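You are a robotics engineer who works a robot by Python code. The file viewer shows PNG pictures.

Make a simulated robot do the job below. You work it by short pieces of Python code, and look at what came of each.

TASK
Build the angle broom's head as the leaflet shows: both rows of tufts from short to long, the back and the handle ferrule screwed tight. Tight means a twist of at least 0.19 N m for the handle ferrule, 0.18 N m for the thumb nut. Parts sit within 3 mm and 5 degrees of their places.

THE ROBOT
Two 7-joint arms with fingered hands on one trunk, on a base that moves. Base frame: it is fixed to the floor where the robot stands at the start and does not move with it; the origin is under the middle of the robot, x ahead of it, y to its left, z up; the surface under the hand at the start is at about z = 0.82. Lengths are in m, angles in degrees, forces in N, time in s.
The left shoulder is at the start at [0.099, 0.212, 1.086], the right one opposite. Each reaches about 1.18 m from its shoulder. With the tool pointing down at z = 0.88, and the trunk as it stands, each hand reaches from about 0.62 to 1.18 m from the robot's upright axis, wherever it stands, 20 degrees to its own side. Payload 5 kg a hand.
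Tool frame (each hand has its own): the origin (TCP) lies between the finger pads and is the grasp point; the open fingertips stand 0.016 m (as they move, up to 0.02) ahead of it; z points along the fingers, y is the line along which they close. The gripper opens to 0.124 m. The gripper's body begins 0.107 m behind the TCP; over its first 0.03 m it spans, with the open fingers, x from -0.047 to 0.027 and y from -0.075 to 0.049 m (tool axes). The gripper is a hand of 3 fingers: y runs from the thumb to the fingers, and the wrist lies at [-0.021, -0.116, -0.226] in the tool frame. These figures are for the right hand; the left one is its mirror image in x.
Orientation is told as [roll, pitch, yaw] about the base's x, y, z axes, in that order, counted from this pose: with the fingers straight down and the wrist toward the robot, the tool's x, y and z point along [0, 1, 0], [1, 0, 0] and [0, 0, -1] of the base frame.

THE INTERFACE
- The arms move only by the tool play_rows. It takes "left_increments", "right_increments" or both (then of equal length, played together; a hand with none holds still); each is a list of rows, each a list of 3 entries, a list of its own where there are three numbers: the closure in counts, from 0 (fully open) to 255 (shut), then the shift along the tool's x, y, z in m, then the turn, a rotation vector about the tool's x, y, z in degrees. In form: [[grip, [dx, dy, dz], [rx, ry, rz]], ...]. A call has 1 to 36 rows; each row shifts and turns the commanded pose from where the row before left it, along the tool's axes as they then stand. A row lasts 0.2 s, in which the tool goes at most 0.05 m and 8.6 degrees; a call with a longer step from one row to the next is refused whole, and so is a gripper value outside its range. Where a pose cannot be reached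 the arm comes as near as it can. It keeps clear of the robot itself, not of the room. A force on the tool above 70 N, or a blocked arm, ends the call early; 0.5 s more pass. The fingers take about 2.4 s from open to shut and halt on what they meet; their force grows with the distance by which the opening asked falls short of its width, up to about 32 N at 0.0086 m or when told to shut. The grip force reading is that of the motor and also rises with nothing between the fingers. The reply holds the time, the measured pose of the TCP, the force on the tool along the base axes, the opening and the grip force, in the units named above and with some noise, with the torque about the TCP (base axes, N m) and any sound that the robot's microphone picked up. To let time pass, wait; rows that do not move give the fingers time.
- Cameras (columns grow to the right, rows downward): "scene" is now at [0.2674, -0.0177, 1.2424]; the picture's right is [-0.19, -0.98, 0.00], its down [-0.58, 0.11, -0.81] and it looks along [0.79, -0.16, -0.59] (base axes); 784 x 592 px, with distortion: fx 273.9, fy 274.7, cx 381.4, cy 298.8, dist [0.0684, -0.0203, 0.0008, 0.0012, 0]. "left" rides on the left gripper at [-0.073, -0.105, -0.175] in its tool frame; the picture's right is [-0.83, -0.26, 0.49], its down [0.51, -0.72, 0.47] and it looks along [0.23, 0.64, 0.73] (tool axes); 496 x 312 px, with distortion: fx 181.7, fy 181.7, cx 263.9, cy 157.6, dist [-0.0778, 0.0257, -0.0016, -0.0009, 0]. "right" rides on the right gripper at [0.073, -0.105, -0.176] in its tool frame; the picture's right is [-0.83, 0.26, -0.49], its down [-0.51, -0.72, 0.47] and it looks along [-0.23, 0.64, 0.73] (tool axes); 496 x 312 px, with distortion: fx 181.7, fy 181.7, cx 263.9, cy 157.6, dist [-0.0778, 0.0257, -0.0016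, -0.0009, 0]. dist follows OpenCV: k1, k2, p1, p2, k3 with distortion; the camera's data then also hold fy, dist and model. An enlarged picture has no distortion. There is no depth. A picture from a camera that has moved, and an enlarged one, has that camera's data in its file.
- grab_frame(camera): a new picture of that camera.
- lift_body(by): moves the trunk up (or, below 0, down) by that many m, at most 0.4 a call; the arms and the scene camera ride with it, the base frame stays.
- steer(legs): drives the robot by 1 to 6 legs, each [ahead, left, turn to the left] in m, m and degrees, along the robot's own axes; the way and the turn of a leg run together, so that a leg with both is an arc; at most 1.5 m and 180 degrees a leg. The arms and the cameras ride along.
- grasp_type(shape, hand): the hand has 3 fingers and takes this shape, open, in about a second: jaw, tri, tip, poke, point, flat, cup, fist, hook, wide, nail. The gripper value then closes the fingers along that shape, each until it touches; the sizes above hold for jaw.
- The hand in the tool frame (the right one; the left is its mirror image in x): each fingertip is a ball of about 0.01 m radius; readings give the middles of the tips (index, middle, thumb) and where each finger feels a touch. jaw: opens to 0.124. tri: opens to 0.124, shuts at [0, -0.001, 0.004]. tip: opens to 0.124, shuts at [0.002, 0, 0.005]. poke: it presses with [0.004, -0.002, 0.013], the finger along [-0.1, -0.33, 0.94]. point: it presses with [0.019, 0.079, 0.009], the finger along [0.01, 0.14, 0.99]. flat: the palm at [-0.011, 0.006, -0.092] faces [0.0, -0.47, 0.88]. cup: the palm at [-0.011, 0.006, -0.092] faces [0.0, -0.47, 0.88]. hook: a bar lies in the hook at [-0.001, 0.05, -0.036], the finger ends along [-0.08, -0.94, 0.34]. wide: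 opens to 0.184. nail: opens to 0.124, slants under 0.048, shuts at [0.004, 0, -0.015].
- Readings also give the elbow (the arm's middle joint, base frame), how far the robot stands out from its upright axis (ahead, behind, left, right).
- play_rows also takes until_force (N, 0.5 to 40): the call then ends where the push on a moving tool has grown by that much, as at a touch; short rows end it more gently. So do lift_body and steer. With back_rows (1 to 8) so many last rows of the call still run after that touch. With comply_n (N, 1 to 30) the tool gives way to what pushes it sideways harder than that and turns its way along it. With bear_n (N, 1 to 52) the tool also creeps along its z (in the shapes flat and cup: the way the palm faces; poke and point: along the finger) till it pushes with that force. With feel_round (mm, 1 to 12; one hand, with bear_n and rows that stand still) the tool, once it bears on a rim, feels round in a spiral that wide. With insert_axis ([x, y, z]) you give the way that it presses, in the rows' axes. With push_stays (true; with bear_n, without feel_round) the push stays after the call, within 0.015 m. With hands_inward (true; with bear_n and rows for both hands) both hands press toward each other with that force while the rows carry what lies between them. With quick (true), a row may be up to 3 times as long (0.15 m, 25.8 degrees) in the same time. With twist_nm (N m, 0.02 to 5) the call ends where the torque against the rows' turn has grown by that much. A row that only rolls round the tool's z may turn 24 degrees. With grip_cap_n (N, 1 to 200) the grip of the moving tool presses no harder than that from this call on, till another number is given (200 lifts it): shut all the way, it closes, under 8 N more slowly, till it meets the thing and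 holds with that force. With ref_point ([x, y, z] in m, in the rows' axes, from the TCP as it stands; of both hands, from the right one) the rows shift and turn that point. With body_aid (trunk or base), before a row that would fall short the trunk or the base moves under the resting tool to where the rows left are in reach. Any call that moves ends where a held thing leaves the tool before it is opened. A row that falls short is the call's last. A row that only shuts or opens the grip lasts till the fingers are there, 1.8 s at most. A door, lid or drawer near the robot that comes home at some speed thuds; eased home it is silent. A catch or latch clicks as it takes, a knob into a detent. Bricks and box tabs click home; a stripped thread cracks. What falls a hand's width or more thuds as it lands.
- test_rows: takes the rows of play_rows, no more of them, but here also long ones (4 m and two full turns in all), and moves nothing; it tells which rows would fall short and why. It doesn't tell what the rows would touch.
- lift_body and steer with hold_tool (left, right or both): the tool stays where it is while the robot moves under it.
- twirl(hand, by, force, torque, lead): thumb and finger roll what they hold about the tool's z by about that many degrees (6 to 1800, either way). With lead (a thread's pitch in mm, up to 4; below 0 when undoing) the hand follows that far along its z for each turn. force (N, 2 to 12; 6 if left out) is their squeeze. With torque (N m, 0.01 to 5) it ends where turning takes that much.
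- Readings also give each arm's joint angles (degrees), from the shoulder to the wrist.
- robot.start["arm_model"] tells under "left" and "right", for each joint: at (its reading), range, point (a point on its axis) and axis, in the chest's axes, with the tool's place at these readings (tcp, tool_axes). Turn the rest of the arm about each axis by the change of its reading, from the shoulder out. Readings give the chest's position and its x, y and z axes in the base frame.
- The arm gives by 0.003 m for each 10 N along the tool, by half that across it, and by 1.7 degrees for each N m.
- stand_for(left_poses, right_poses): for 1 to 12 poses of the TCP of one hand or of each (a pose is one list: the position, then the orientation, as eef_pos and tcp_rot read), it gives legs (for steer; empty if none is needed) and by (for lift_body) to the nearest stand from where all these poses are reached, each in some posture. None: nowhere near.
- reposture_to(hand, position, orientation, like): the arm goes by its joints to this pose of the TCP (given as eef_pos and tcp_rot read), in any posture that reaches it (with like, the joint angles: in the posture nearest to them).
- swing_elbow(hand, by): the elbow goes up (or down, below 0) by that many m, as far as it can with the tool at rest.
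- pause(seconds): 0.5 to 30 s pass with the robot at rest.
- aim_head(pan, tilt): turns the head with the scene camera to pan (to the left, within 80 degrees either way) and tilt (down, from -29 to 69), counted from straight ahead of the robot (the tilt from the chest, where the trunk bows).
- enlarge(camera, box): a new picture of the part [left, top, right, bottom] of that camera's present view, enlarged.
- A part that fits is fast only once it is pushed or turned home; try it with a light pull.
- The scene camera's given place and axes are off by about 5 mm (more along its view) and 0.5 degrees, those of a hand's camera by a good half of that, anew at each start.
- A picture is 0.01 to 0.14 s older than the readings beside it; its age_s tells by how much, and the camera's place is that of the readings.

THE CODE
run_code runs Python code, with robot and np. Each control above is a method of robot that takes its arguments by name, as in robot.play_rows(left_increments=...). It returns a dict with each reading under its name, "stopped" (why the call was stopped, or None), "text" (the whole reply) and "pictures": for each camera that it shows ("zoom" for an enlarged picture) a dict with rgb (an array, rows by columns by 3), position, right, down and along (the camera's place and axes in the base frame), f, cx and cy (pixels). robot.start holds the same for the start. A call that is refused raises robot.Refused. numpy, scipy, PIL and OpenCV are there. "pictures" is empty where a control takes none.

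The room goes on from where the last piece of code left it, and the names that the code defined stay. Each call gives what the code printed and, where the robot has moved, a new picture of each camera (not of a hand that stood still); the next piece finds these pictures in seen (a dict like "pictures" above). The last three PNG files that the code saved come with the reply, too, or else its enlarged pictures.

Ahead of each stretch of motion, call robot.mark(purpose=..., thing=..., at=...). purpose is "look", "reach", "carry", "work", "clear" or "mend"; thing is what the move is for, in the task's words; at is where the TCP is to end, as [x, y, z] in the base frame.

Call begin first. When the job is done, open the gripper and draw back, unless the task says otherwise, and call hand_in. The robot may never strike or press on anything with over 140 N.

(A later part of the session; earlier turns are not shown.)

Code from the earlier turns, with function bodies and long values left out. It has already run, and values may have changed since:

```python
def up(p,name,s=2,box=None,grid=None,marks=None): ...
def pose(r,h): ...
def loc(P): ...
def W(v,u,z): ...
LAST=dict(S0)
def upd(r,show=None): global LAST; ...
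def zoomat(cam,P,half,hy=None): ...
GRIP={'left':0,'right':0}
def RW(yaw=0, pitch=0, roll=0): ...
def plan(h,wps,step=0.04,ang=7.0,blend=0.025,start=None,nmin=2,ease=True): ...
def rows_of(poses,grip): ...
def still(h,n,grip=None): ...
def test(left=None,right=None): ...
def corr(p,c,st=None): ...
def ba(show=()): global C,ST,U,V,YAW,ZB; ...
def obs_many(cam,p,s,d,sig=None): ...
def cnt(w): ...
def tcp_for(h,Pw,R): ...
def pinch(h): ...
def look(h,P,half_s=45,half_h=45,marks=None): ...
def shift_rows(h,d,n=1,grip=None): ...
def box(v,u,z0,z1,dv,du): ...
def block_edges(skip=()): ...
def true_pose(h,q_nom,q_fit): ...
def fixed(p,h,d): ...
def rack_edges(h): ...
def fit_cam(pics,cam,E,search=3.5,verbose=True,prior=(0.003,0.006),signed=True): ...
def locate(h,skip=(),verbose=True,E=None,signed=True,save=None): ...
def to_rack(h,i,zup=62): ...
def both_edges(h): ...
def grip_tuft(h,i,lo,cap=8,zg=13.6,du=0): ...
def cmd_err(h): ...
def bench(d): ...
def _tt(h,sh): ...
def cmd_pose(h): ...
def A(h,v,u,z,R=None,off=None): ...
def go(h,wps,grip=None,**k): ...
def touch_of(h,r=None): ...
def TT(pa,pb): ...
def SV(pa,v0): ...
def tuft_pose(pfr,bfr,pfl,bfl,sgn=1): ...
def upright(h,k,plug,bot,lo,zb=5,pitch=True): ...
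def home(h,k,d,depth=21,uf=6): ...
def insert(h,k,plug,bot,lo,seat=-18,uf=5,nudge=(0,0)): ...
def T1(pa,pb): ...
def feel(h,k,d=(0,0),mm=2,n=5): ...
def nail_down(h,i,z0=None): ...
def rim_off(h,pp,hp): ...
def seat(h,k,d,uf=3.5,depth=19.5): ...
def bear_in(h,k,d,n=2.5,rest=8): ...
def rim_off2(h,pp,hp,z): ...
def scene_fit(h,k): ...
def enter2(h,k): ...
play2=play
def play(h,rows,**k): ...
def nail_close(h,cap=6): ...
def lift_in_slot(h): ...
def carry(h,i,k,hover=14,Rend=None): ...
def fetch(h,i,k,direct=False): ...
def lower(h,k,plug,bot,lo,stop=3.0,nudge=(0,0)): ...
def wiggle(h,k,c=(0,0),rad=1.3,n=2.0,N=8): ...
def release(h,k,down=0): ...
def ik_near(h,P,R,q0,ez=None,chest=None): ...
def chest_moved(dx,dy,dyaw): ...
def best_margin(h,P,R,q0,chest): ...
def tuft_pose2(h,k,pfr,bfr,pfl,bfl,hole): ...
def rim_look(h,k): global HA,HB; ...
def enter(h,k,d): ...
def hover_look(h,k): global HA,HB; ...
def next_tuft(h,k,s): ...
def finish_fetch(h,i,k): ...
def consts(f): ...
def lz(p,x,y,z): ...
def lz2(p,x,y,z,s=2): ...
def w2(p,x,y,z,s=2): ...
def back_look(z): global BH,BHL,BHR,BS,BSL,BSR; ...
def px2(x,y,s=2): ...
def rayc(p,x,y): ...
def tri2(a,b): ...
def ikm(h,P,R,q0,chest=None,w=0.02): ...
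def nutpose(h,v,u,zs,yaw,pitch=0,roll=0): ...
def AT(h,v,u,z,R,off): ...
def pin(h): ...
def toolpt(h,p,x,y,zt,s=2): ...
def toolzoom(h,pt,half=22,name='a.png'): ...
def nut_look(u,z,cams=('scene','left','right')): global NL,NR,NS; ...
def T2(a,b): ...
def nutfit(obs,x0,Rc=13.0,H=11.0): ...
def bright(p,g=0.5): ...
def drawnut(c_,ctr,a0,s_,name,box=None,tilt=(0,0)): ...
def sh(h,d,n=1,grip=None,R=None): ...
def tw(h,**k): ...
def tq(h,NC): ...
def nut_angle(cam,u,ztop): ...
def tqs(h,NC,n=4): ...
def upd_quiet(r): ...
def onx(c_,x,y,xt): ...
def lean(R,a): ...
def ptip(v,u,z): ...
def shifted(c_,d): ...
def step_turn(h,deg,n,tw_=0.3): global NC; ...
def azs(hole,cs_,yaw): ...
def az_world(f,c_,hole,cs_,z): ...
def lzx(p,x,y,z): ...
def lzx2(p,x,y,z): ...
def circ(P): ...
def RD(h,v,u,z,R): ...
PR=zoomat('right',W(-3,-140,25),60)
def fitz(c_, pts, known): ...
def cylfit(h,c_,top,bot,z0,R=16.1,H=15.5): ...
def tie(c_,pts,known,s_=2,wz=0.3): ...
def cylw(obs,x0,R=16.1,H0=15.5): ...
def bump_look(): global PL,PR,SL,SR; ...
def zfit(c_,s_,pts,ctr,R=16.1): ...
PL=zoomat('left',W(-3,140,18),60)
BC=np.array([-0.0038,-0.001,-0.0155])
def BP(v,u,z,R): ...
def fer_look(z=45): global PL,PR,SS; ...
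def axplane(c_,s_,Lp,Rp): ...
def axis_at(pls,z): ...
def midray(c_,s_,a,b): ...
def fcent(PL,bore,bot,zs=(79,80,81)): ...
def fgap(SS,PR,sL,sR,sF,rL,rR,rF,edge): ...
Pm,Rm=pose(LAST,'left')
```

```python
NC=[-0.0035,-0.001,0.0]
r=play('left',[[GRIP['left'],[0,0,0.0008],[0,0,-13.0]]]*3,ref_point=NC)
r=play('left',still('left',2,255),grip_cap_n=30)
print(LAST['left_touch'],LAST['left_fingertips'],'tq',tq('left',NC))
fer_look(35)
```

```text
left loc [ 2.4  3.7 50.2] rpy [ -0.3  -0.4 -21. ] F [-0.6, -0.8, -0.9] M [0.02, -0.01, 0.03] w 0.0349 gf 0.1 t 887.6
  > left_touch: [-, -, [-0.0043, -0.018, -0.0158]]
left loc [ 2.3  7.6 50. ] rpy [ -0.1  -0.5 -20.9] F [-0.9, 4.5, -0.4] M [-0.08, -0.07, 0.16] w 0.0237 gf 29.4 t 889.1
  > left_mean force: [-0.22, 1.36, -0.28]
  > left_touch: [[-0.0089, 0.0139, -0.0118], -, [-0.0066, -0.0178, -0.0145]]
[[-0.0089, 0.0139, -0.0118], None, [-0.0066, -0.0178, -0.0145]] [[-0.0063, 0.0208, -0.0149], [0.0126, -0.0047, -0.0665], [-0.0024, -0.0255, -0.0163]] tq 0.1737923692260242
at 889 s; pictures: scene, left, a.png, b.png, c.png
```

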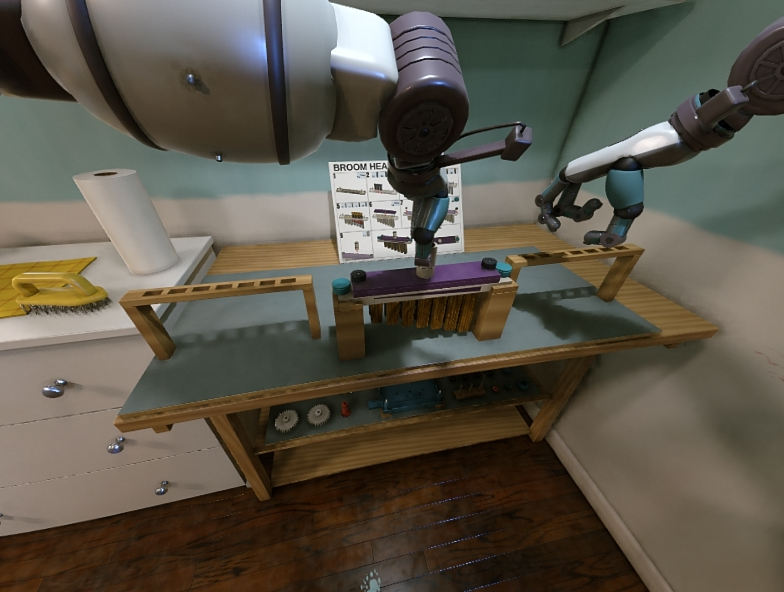

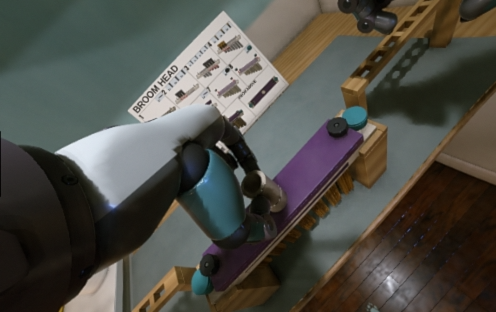

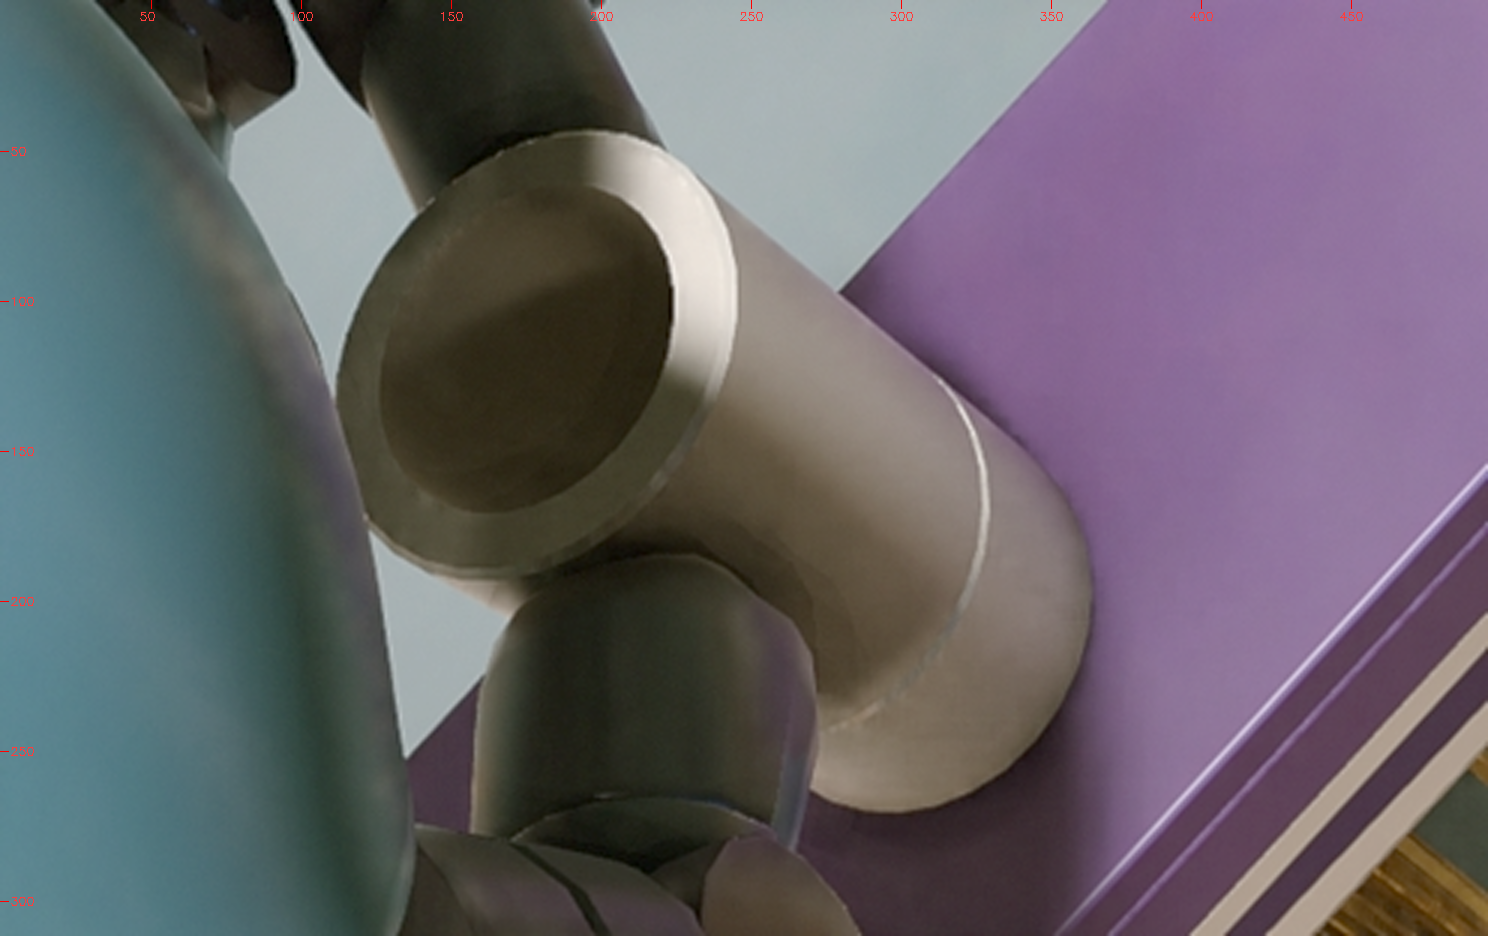

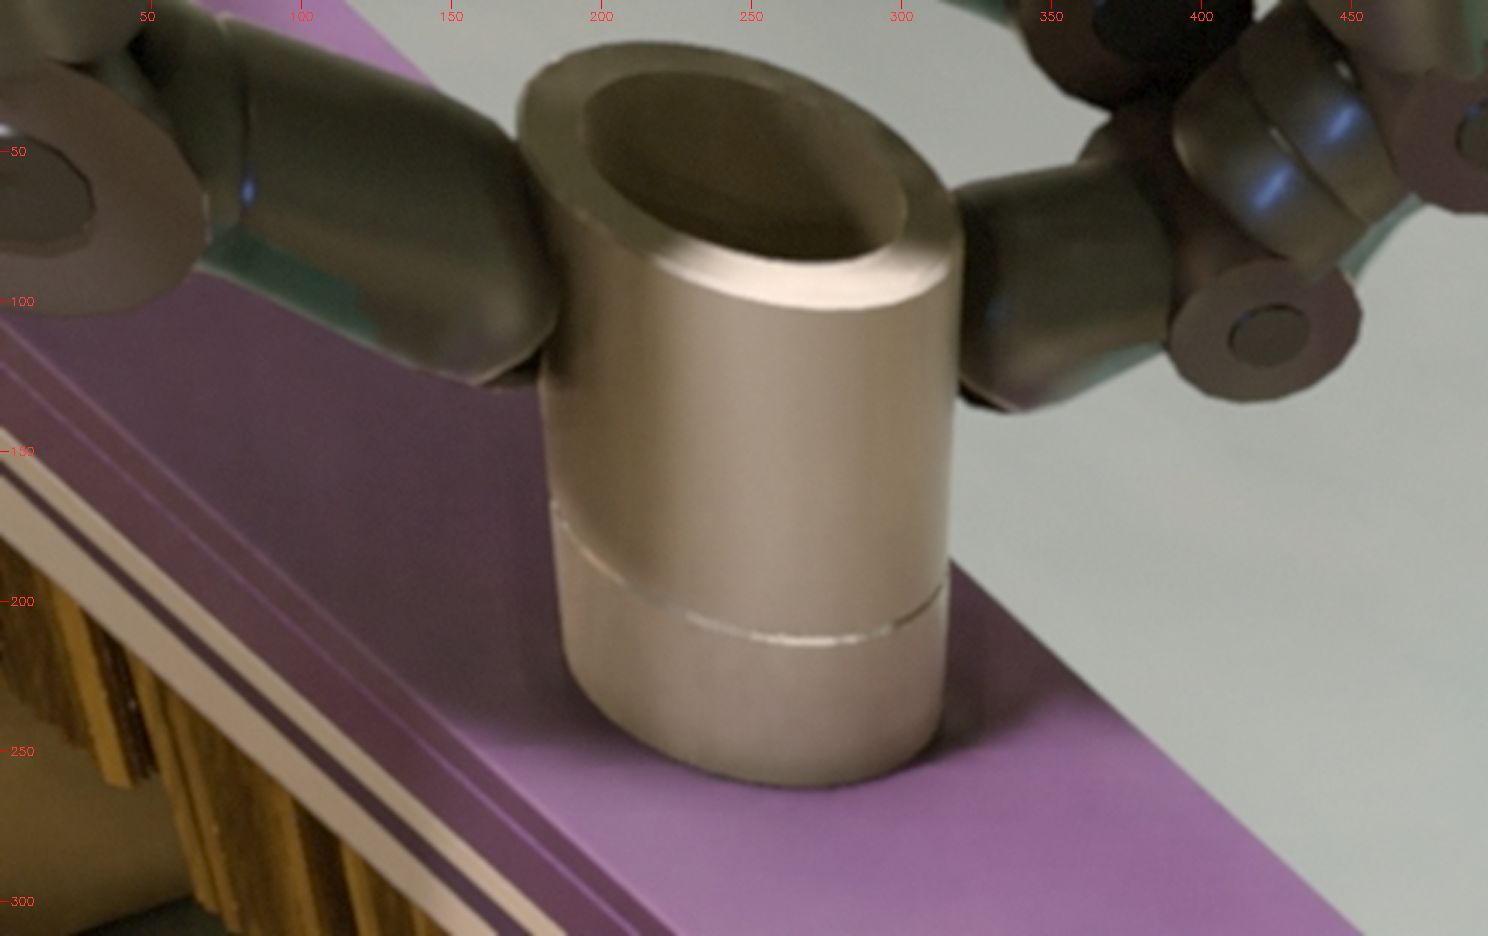

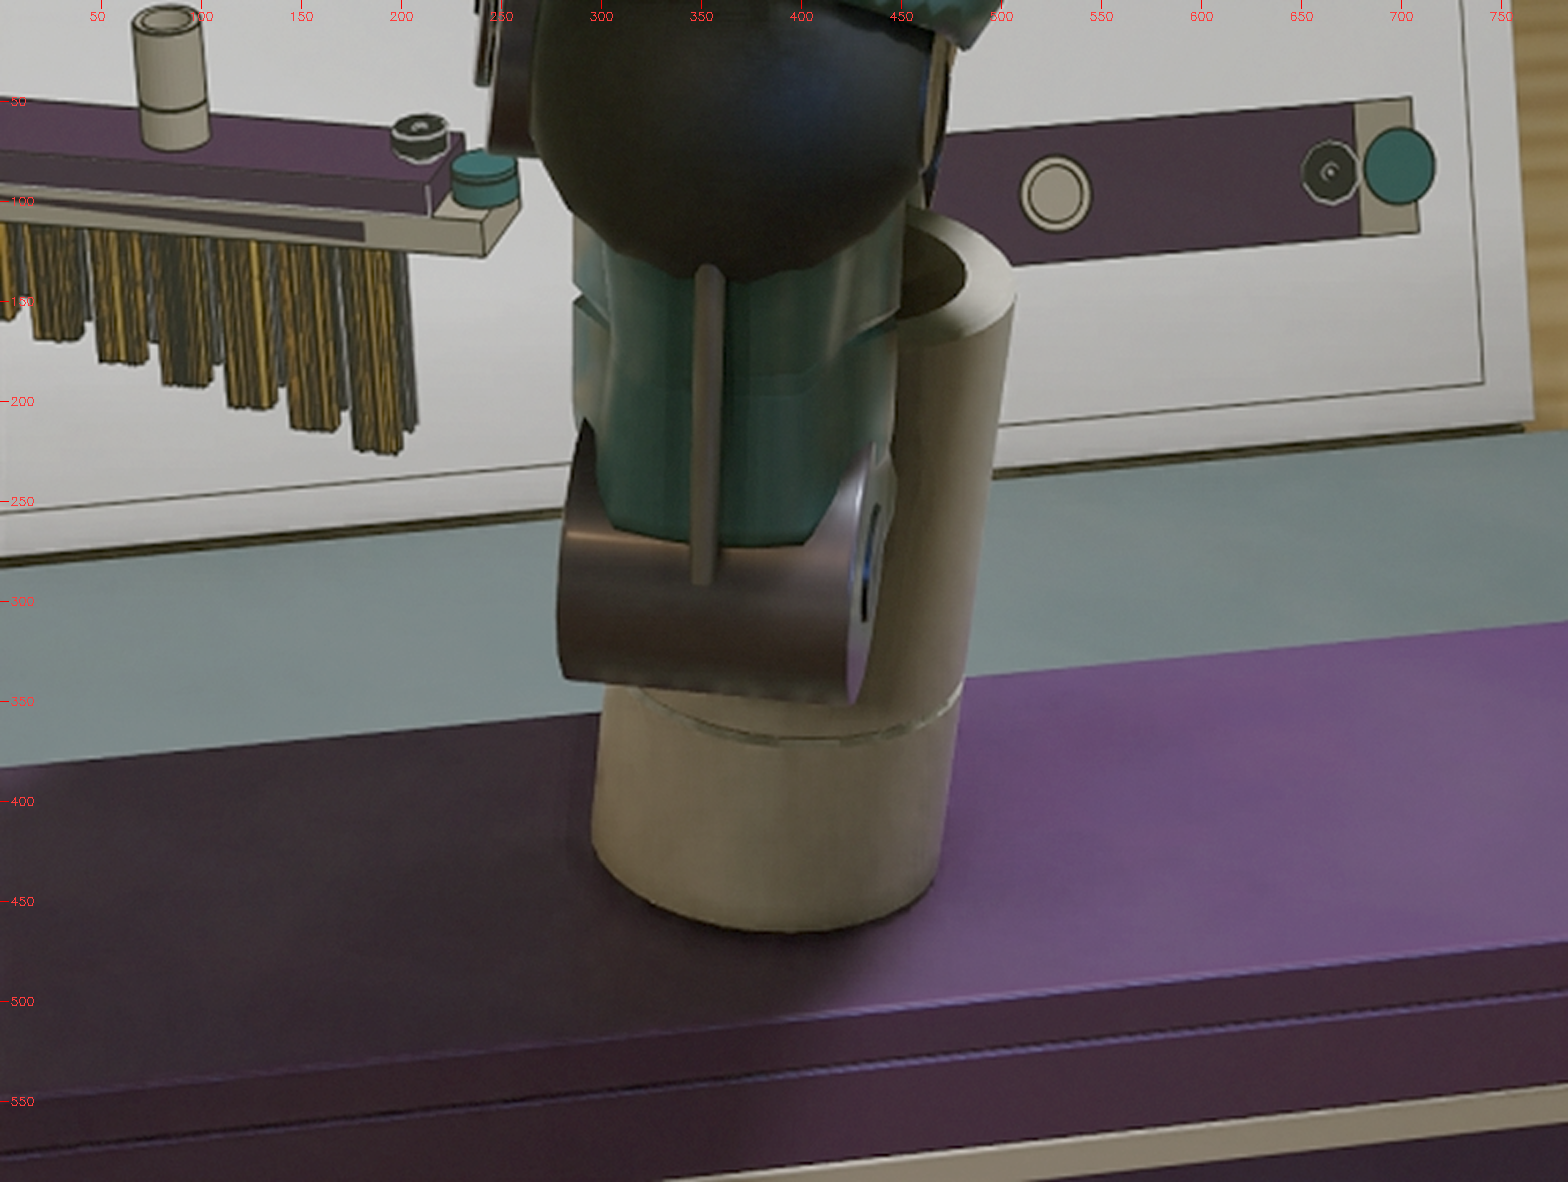

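```python
NC=[-0.0075,-0.0015,0.0]
r=robot.pause(seconds=0.6); upd(r,['left']); print(r['left_mean force'],r['left_touch'],r['left_fingertips'],tq('left',NC))
print(loc(cmd_pose('left')[0]))
```

```text
left loc [ 2.3  7.7 50. ] rpy [ -0.1  -0.5 -20.8] F [-1.6, 5.7, 0.4] M [-0.07, -0.06, 0.13] w 0.0237 gf 29.9 t 889.8
[-0.41, 5.41, 0.1] [[-0.0084, 0.0135, -0.0116], None, [-0.0059, -0.0189, -0.0156]] [[-0.0068, 0.0202, -0.0142], [0.0127, -0.003, -0.0707], [-0.0024, -0.0255, -0.0163]] 0.16722346520688586
[ 3.2901  4.6648 49.4798]
at 890 s; pictures: scene
```

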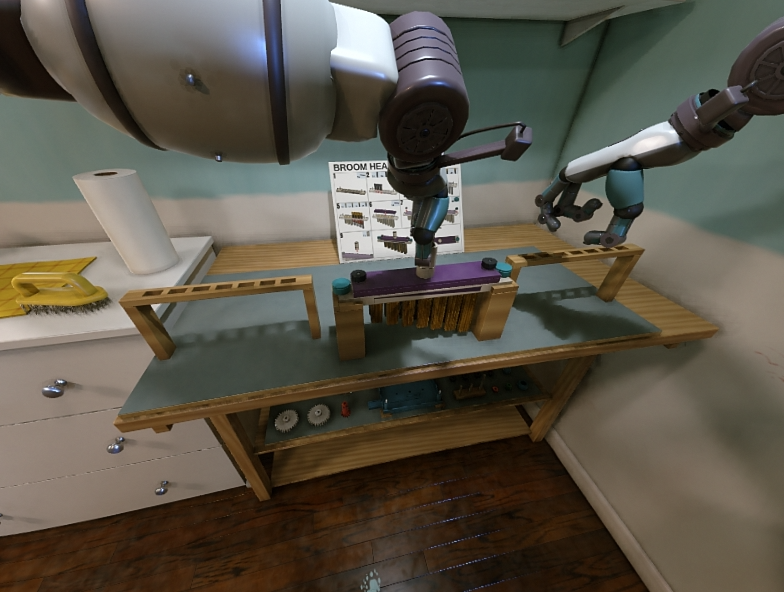

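```python
fcent(PL,[(380,395),(575,185),(675,305),(495,513),(440,240),(625,430)],[(1093,590),(1075,680),(1020,760),(950,803),(880,813),(1075,510)],zs=(74,75.5,77))
Pm,Rm=pose(LAST,'left'); print(Rm.T@np.array(LAST['left_mean force']))
```

```text
ball [-0.3  3.3 65.7]
74 bore r 11.82 off [ 0.2 -1. ] tool [-0.9  0.6] bottom r 16.18 [ 0.1 -0.8] [-0.7  0.4]
75.5 bore r 11.7 off [-1.1 -1.3] tool [-1.6 -0.6] bottom r 16.06 [-0.8 -1. ] [-1.2 -0.4]
77 bore r 11.58 off [-2.4 -1.6] tool [-2.3 -1.7] bottom r 15.94 [-1.8 -1.2] [-1.7 -1.2]
[ 4.5688 -2.9248 -0.1335]
at 890 s; pictures: none, as the robot has not moved
```

```python
NC=[-0.006,-0.001,0.0]
def turn_f(deg,n,dx=0.0):
    r=play('left',[[255,[dx/n,0,0],[0,0,deg/n]]]*n,ref_point=NC,twist_nm=0.2)
    Pm,Rm=pose(LAST,'left')
    print('   torque',round(tq('left',NC),3),'Ftool',np.round(Rm.T@np.array(LAST['left_wrist_force']),1),LAST['left_fingertips'])
    return tq('left',NC)
t=turn_f(6,4,-0.0012)
```

```text
left loc [ 2.8  7.2 50.1] rpy [  0.   -0.4 -26.7] F [1.6, 6.0, -0.1] M [-0.1, -0.07, 0.24] w 0.0232 gf 30.7 t 890.8
  > left_touch: [[-0.0062, 0.0135, -0.0121], -, [-0.0065, -0.0168, -0.0147]]
   torque 0.258 Ftool [ 5.9 -2.   0.1] [[-0.0068, 0.0202, -0.0142], [0.0127, -0.003, -0.0707], [-0.0034, -0.0253, -0.0159]]
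at 891 s; pictures: scene, left
```

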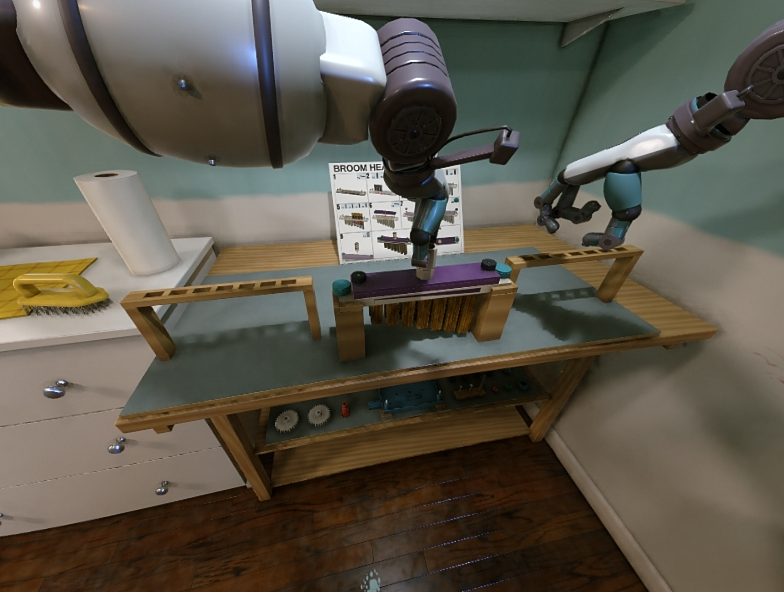

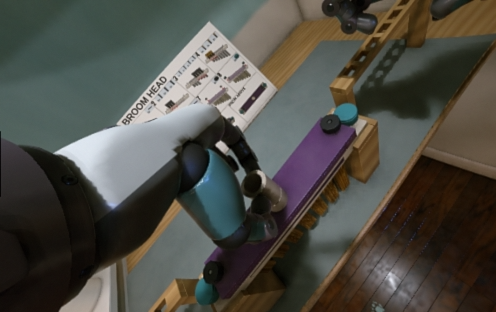

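```python
t=turn_f(3.5,3,0.0)
print(tqs('left',NC,3))
print(LAST['left_touch'],LAST['left_fingertips'])
```

```text
left loc [ 2.7  6.7 50.6] rpy [  0.1   0.  -30. ] F [1.0, 7.8, 0.3] M [-0.14, -0.09, 0.22] w 0.0232 gf 30.1 t 891.7
  > left_touch: [[-0.0059, 0.0146, -0.0117], -, [-0.0061, -0.0168, -0.0159]]
   torque 0.251 Ftool [ 6.8 -4.  -0.3] [[-0.0068, 0.0202, -0.0142], [0.0127, -0.003, -0.0707], [-0.0034, -0.0253, -0.0159]]
(array([0.251, 0.229, 0.255]), 0.245)
[[-0.0064, 0.0138, -0.0117], None, [-0.0055, -0.0167, -0.0158]] [[-0.0068, 0.0202, -0.0142], [0.0127, -0.003, -0.0707], [-0.0034, -0.0253, -0.0159]]
at 893 s; pictures: scene, left
```

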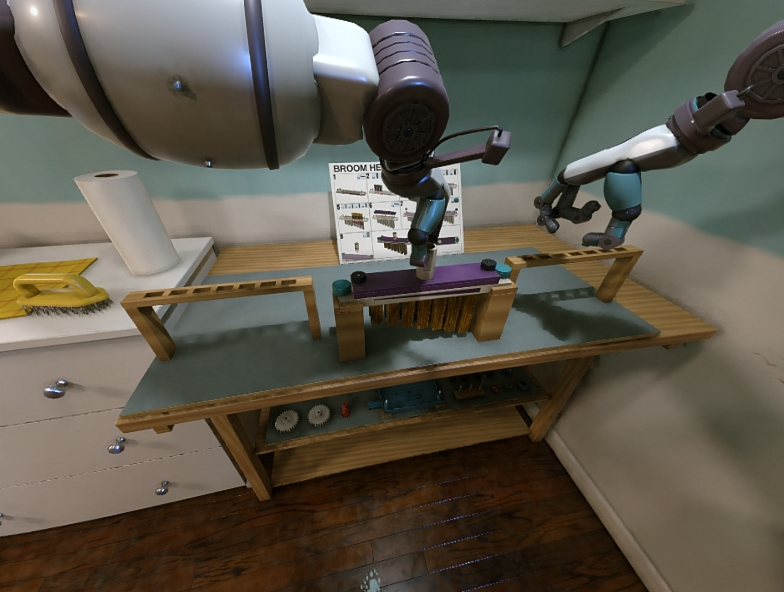

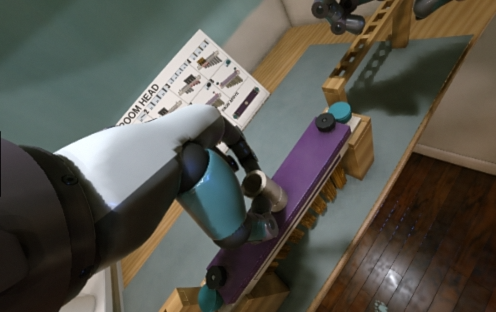

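```python
r=play('left',[[255,[0.001,-0.0006,0],[0,0,0.8]]]*3+still('left',2),ref_point=NC)
Pm,Rm=pose(LAST,'left')
print('   torque',round(tq('left',NC),3),'Ftool',np.round(Rm.T@np.array(LAST['left_mean force']),1),LAST['left_fingertips'])
fer_look(35)
```

```text
left loc [ 3.8  5.9 50.6] rpy [  0.   -0.1 -32.8] F [0.7, -1.8, -0.3] M [-0.01, -0.1, 0.25] w 0.0234 gf 29.5 t 893.7
  > left_mean force: [-0.34, -2.09, 0.14]
  > left_touch: [[-0.0068, 0.0143, -0.012], -, [-0.0074, -0.0168, -0.0157]]
   torque 0.239 Ftool [-1.8  1.1 -0.1] [[-0.0068, 0.0202, -0.0142], [0.0127, -0.003, -0.0707], [-0.0058, -0.0259, -0.0162]]
at 894 s; pictures: scene, a.png, b.png, c.png
```

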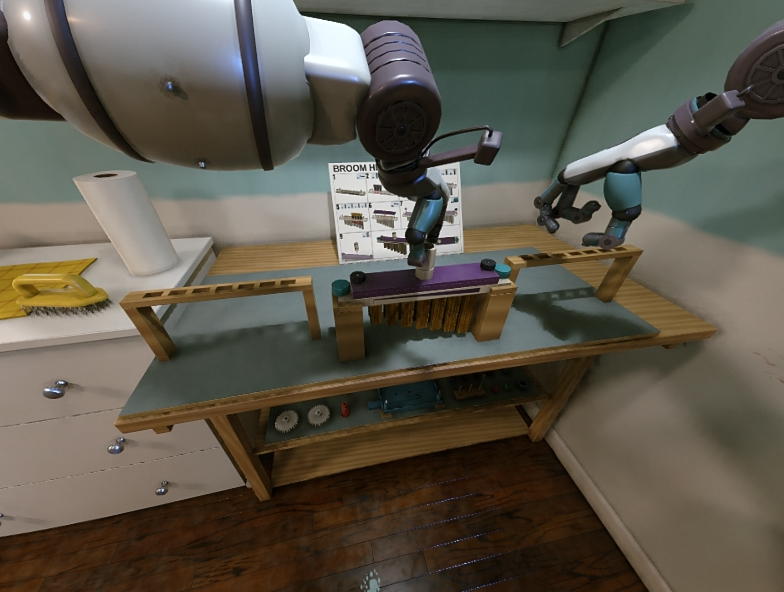

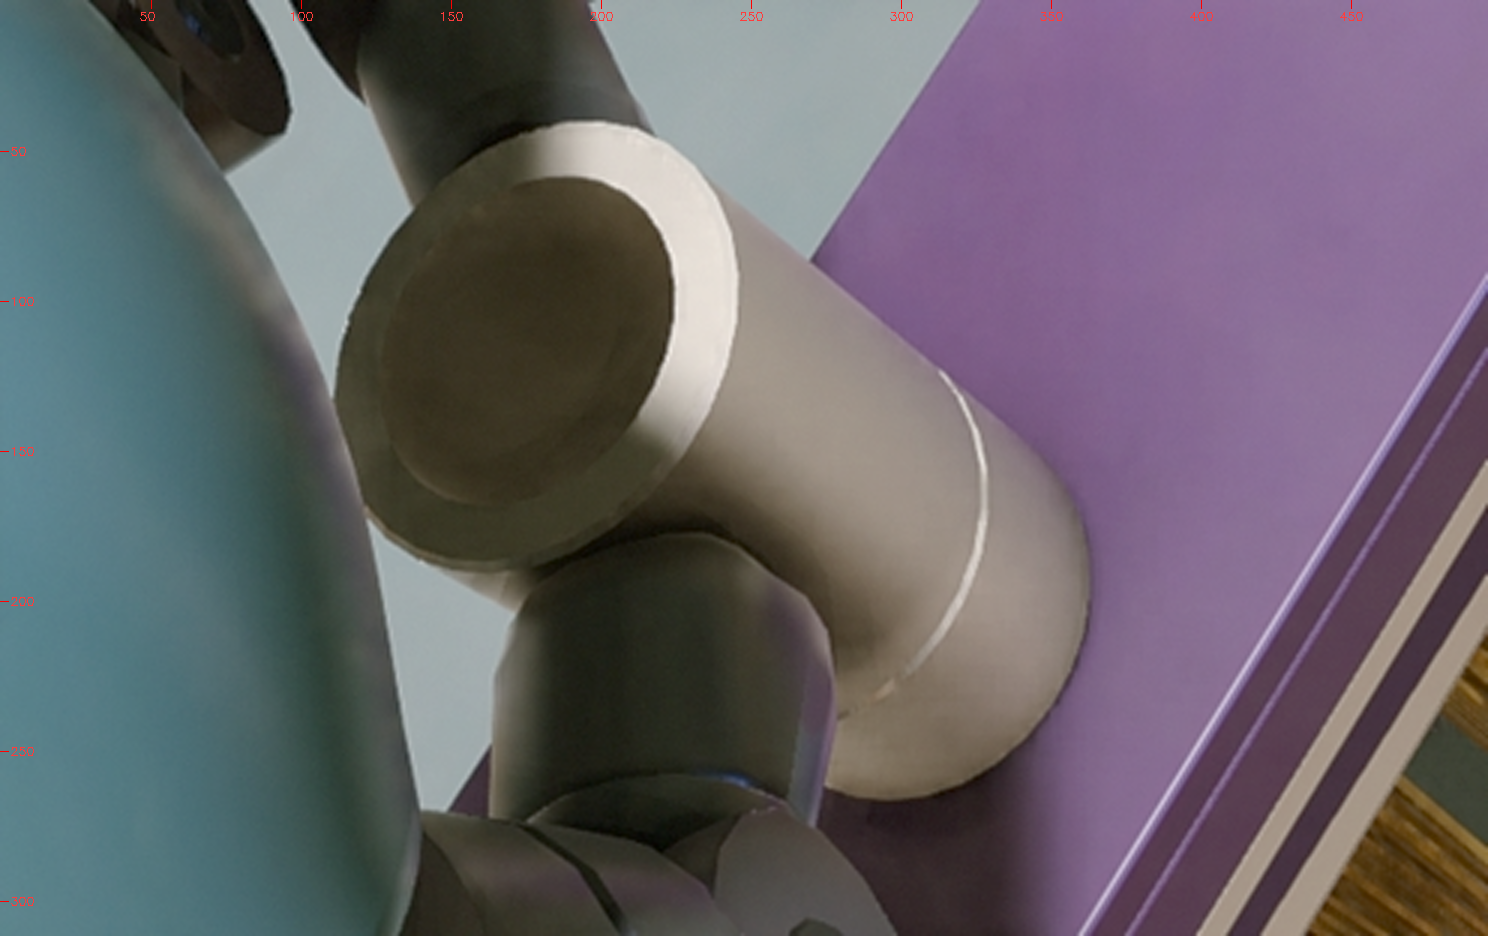

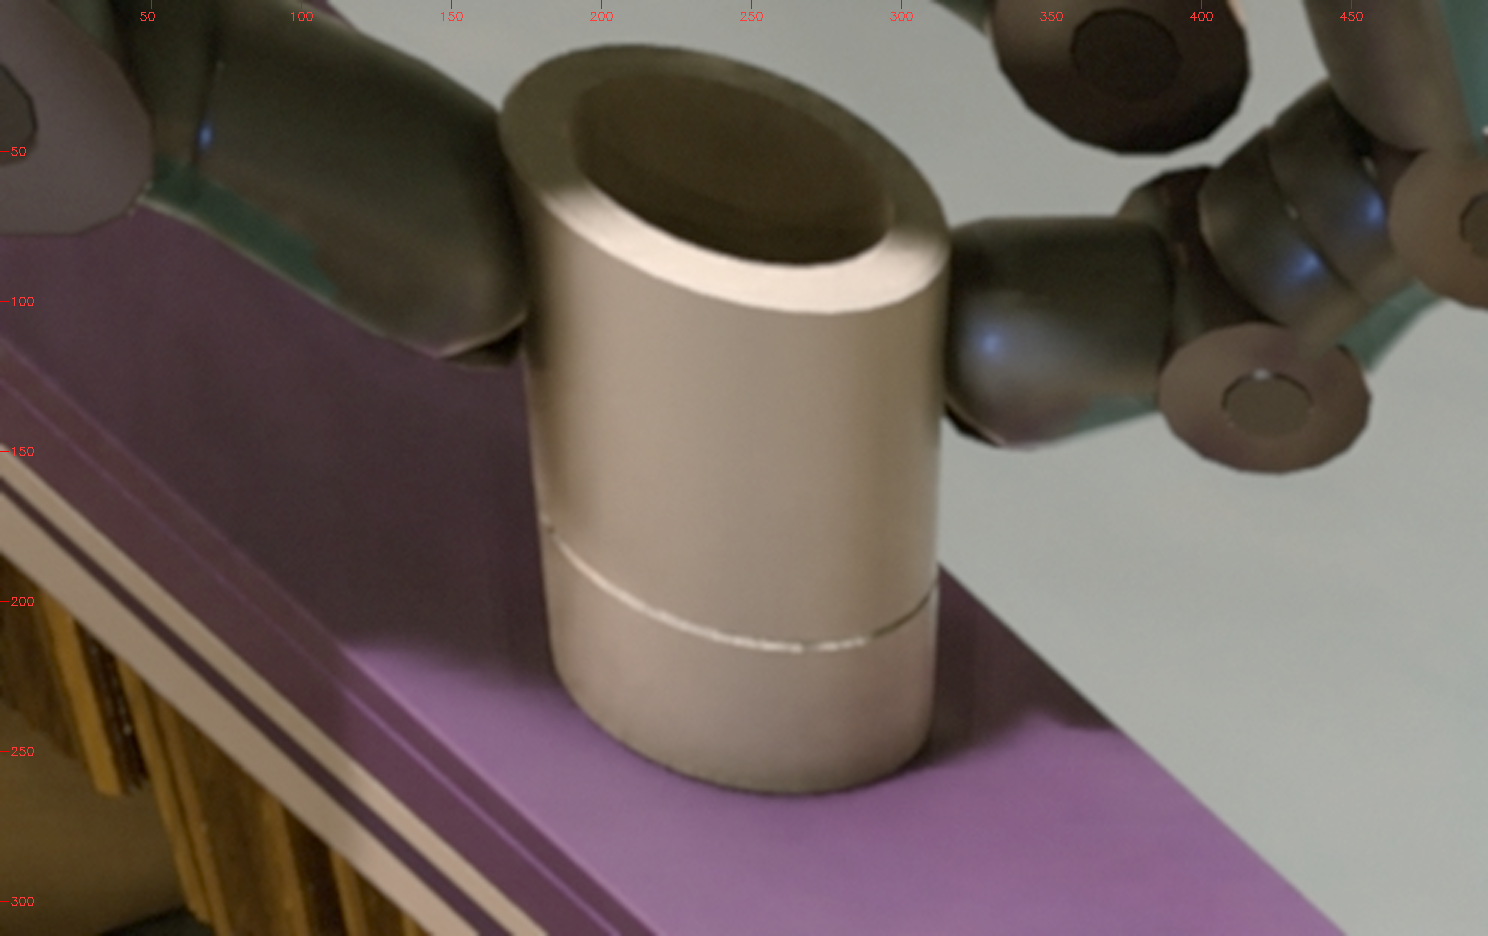

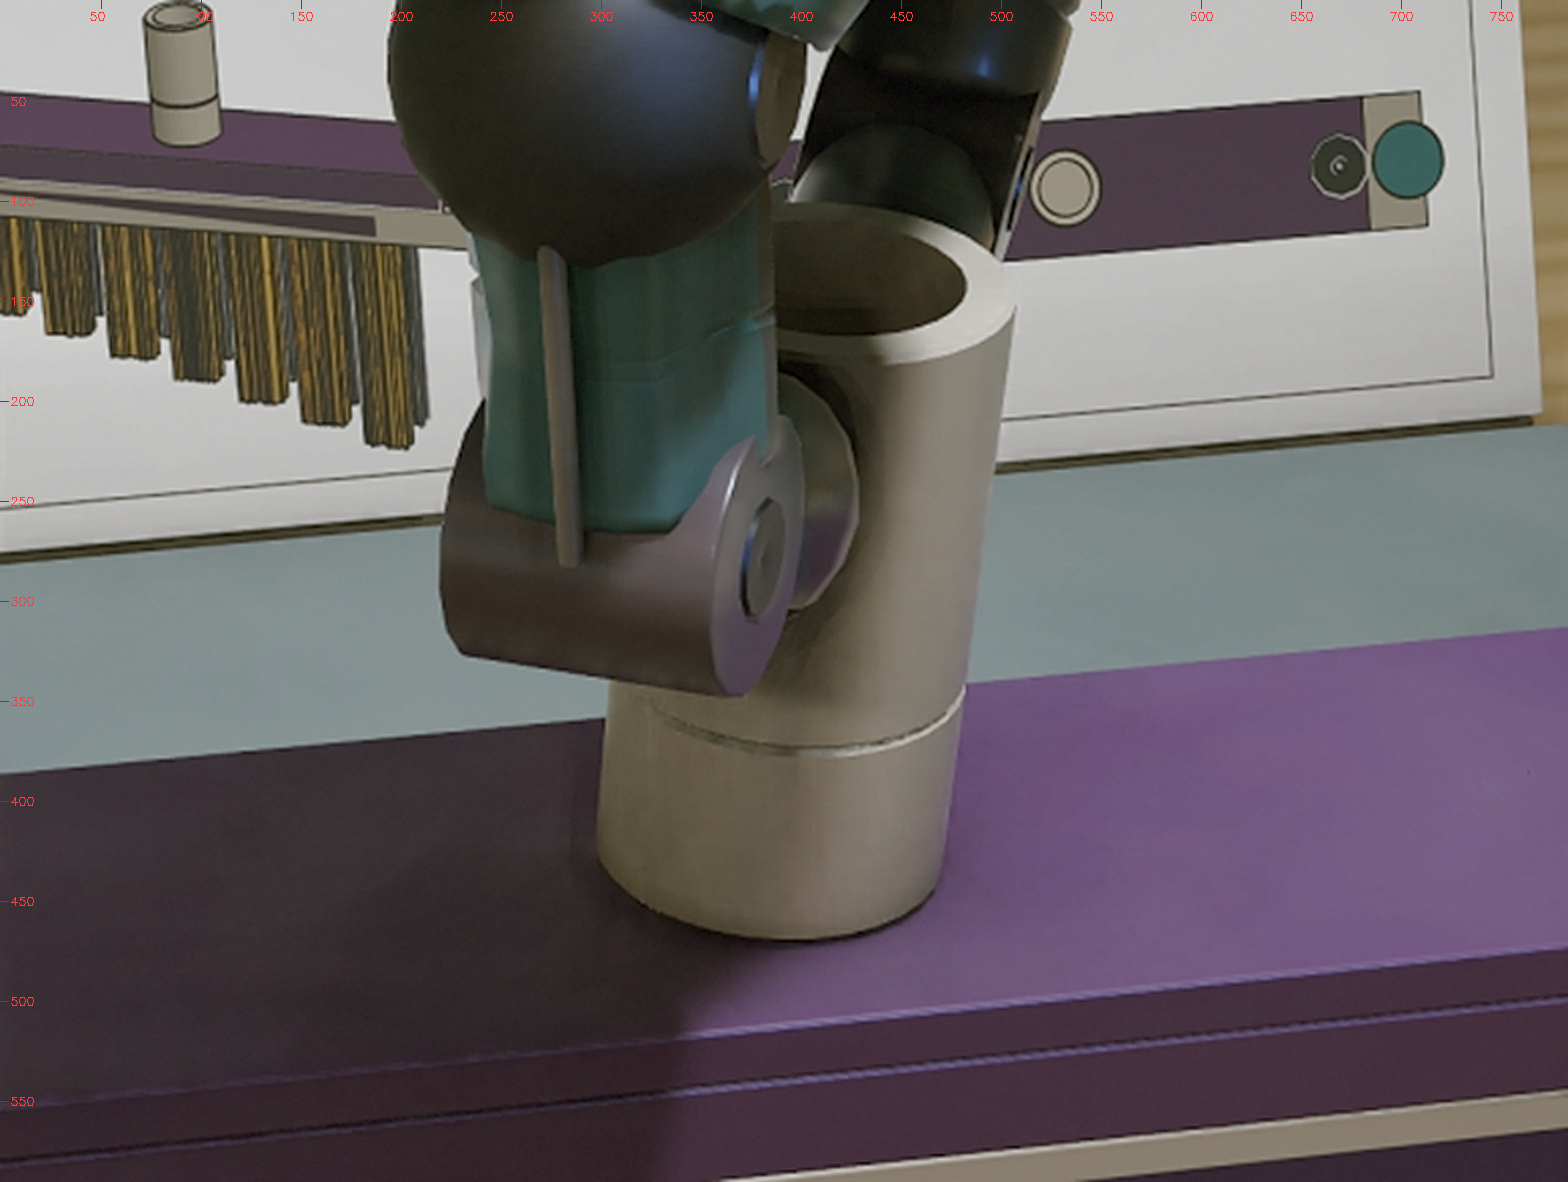

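```python
NC=[-0.0065,-0.001,0.0]
t=turn_f(4,3,-0.0005)
print(tqs('left',NC,3))
print(LAST['left_touch'],LAST['left_fingertips'],LAST['left_mean force'])
```

```text
left loc [ 4.3  6.1 50.5] rpy [  0.4  -0.5 -36.4] F [3.0, -2.4, 2.4] M [-0.09, -0.12, 0.32] w 0.0234 gf 29.4 t 894.6
  > left_touch: [[-0.0063, 0.0148, -0.0122], -, [-0.0075, -0.0164, -0.0159]]
   torque 0.295 Ftool [ 0.4  3.8 -2.4] [[-0.0068, 0.0202, -0.0142], [0.0127, -0.003, -0.0707], [-0.0056, -0.0241, -0.0159]]
(array([0.295, 0.293, 0.282]), 0.29)
[[-0.0063, 0.0149, -0.0119], None, [-0.0066, -0.0164, -0.0164]] [[-0.0068, 0.0202, -0.0142], [0.0127, -0.003, -0.0707], [-0.0056, -0.0241, -0.0159]] [2.9, -1.2, 2.03]
at 896 s; pictures: scene, left
```

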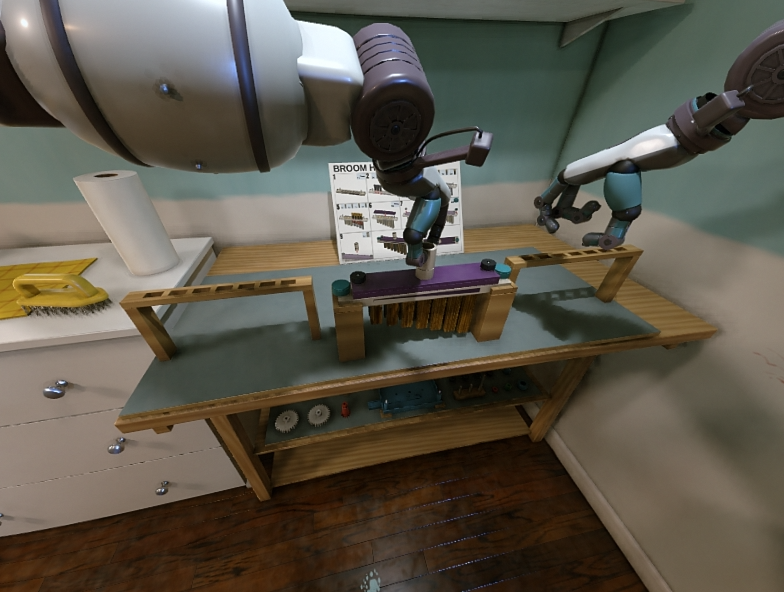

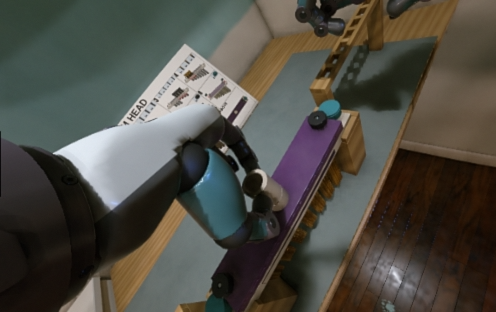

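```python
RE=RW(-20)
robot.mark(purpose='clear',thing='handle ferrule',at=[float(x) for x in W(-30,235,110)])
r=play('left',still('left',1,cnt(44)))
print(LAST['left_touch'], 'tq',tq('left',NC))
Pc,Rc=cmd_pose('left')
ps=plan('left',[(Pc+np.array([0,0,0.07]),None),(W(-30,235,115),RE)],start=(Pc,Rc),step=0.04,blend=0.025)
n=len(ps)-1
g=[cnt(44)]*2+[0.0]*(n-2)
lr=rows_of(ps,g); print(n,test(left=lr))
r=play2(left=lr,right=still('right',n,0.0),grip_cap_n=200)
A_=zoomat('scene',W(0,0,-20),115); up(bright(A_,0.8),'a.png',2)
B_=zoomat('left',W(0,40,0),120); up(bright(B_,0.8),'b.png',3)
C_=zoomat('right',W(0,-40,0),120); up(bright(C_,0.8),'c.png',3)
```

```text
left loc [ 3.3  6.5 49.5] rpy [  0.1   0.  -37. ] F [0.3, 0.0, -0.2] M [0.04, 0.02, -0.02] w 0.0441 gf 0.0 t 896.9
  > left_mean force: [1.03, -0.63, 1.06]
[[-0.0063, 0.0149, -0.0119], None, [-0.0066, -0.0164, -0.0164]] tq -0.02118056347819325
9 every row is in reach
left fingertips at the last pose, as now bent (base frame): [[0.565, 0.102, 1.1], [0.539, 0.135, 1.145], [0.507, 0.134, 1.102]]
left loc [-31.9 235.3 114.9] rpy [ -0.2  -0.2 -20. ] F [-0.1, 0.2, -0.7] M [-0.01, 0.03, 0.01] w 0.1171 gf 0.0 t 899.1
right loc [ -32.7 -239.    77.8] rpy [ 0.1 -0.2 15.1] F [0.4, -0.3, -1.0] M [0.01, 0.04, 0.03] w 0.1179 gf 0.0 t 899.1
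at 904 s; pictures: scene, right, left, a.png, b.png, c.png
```

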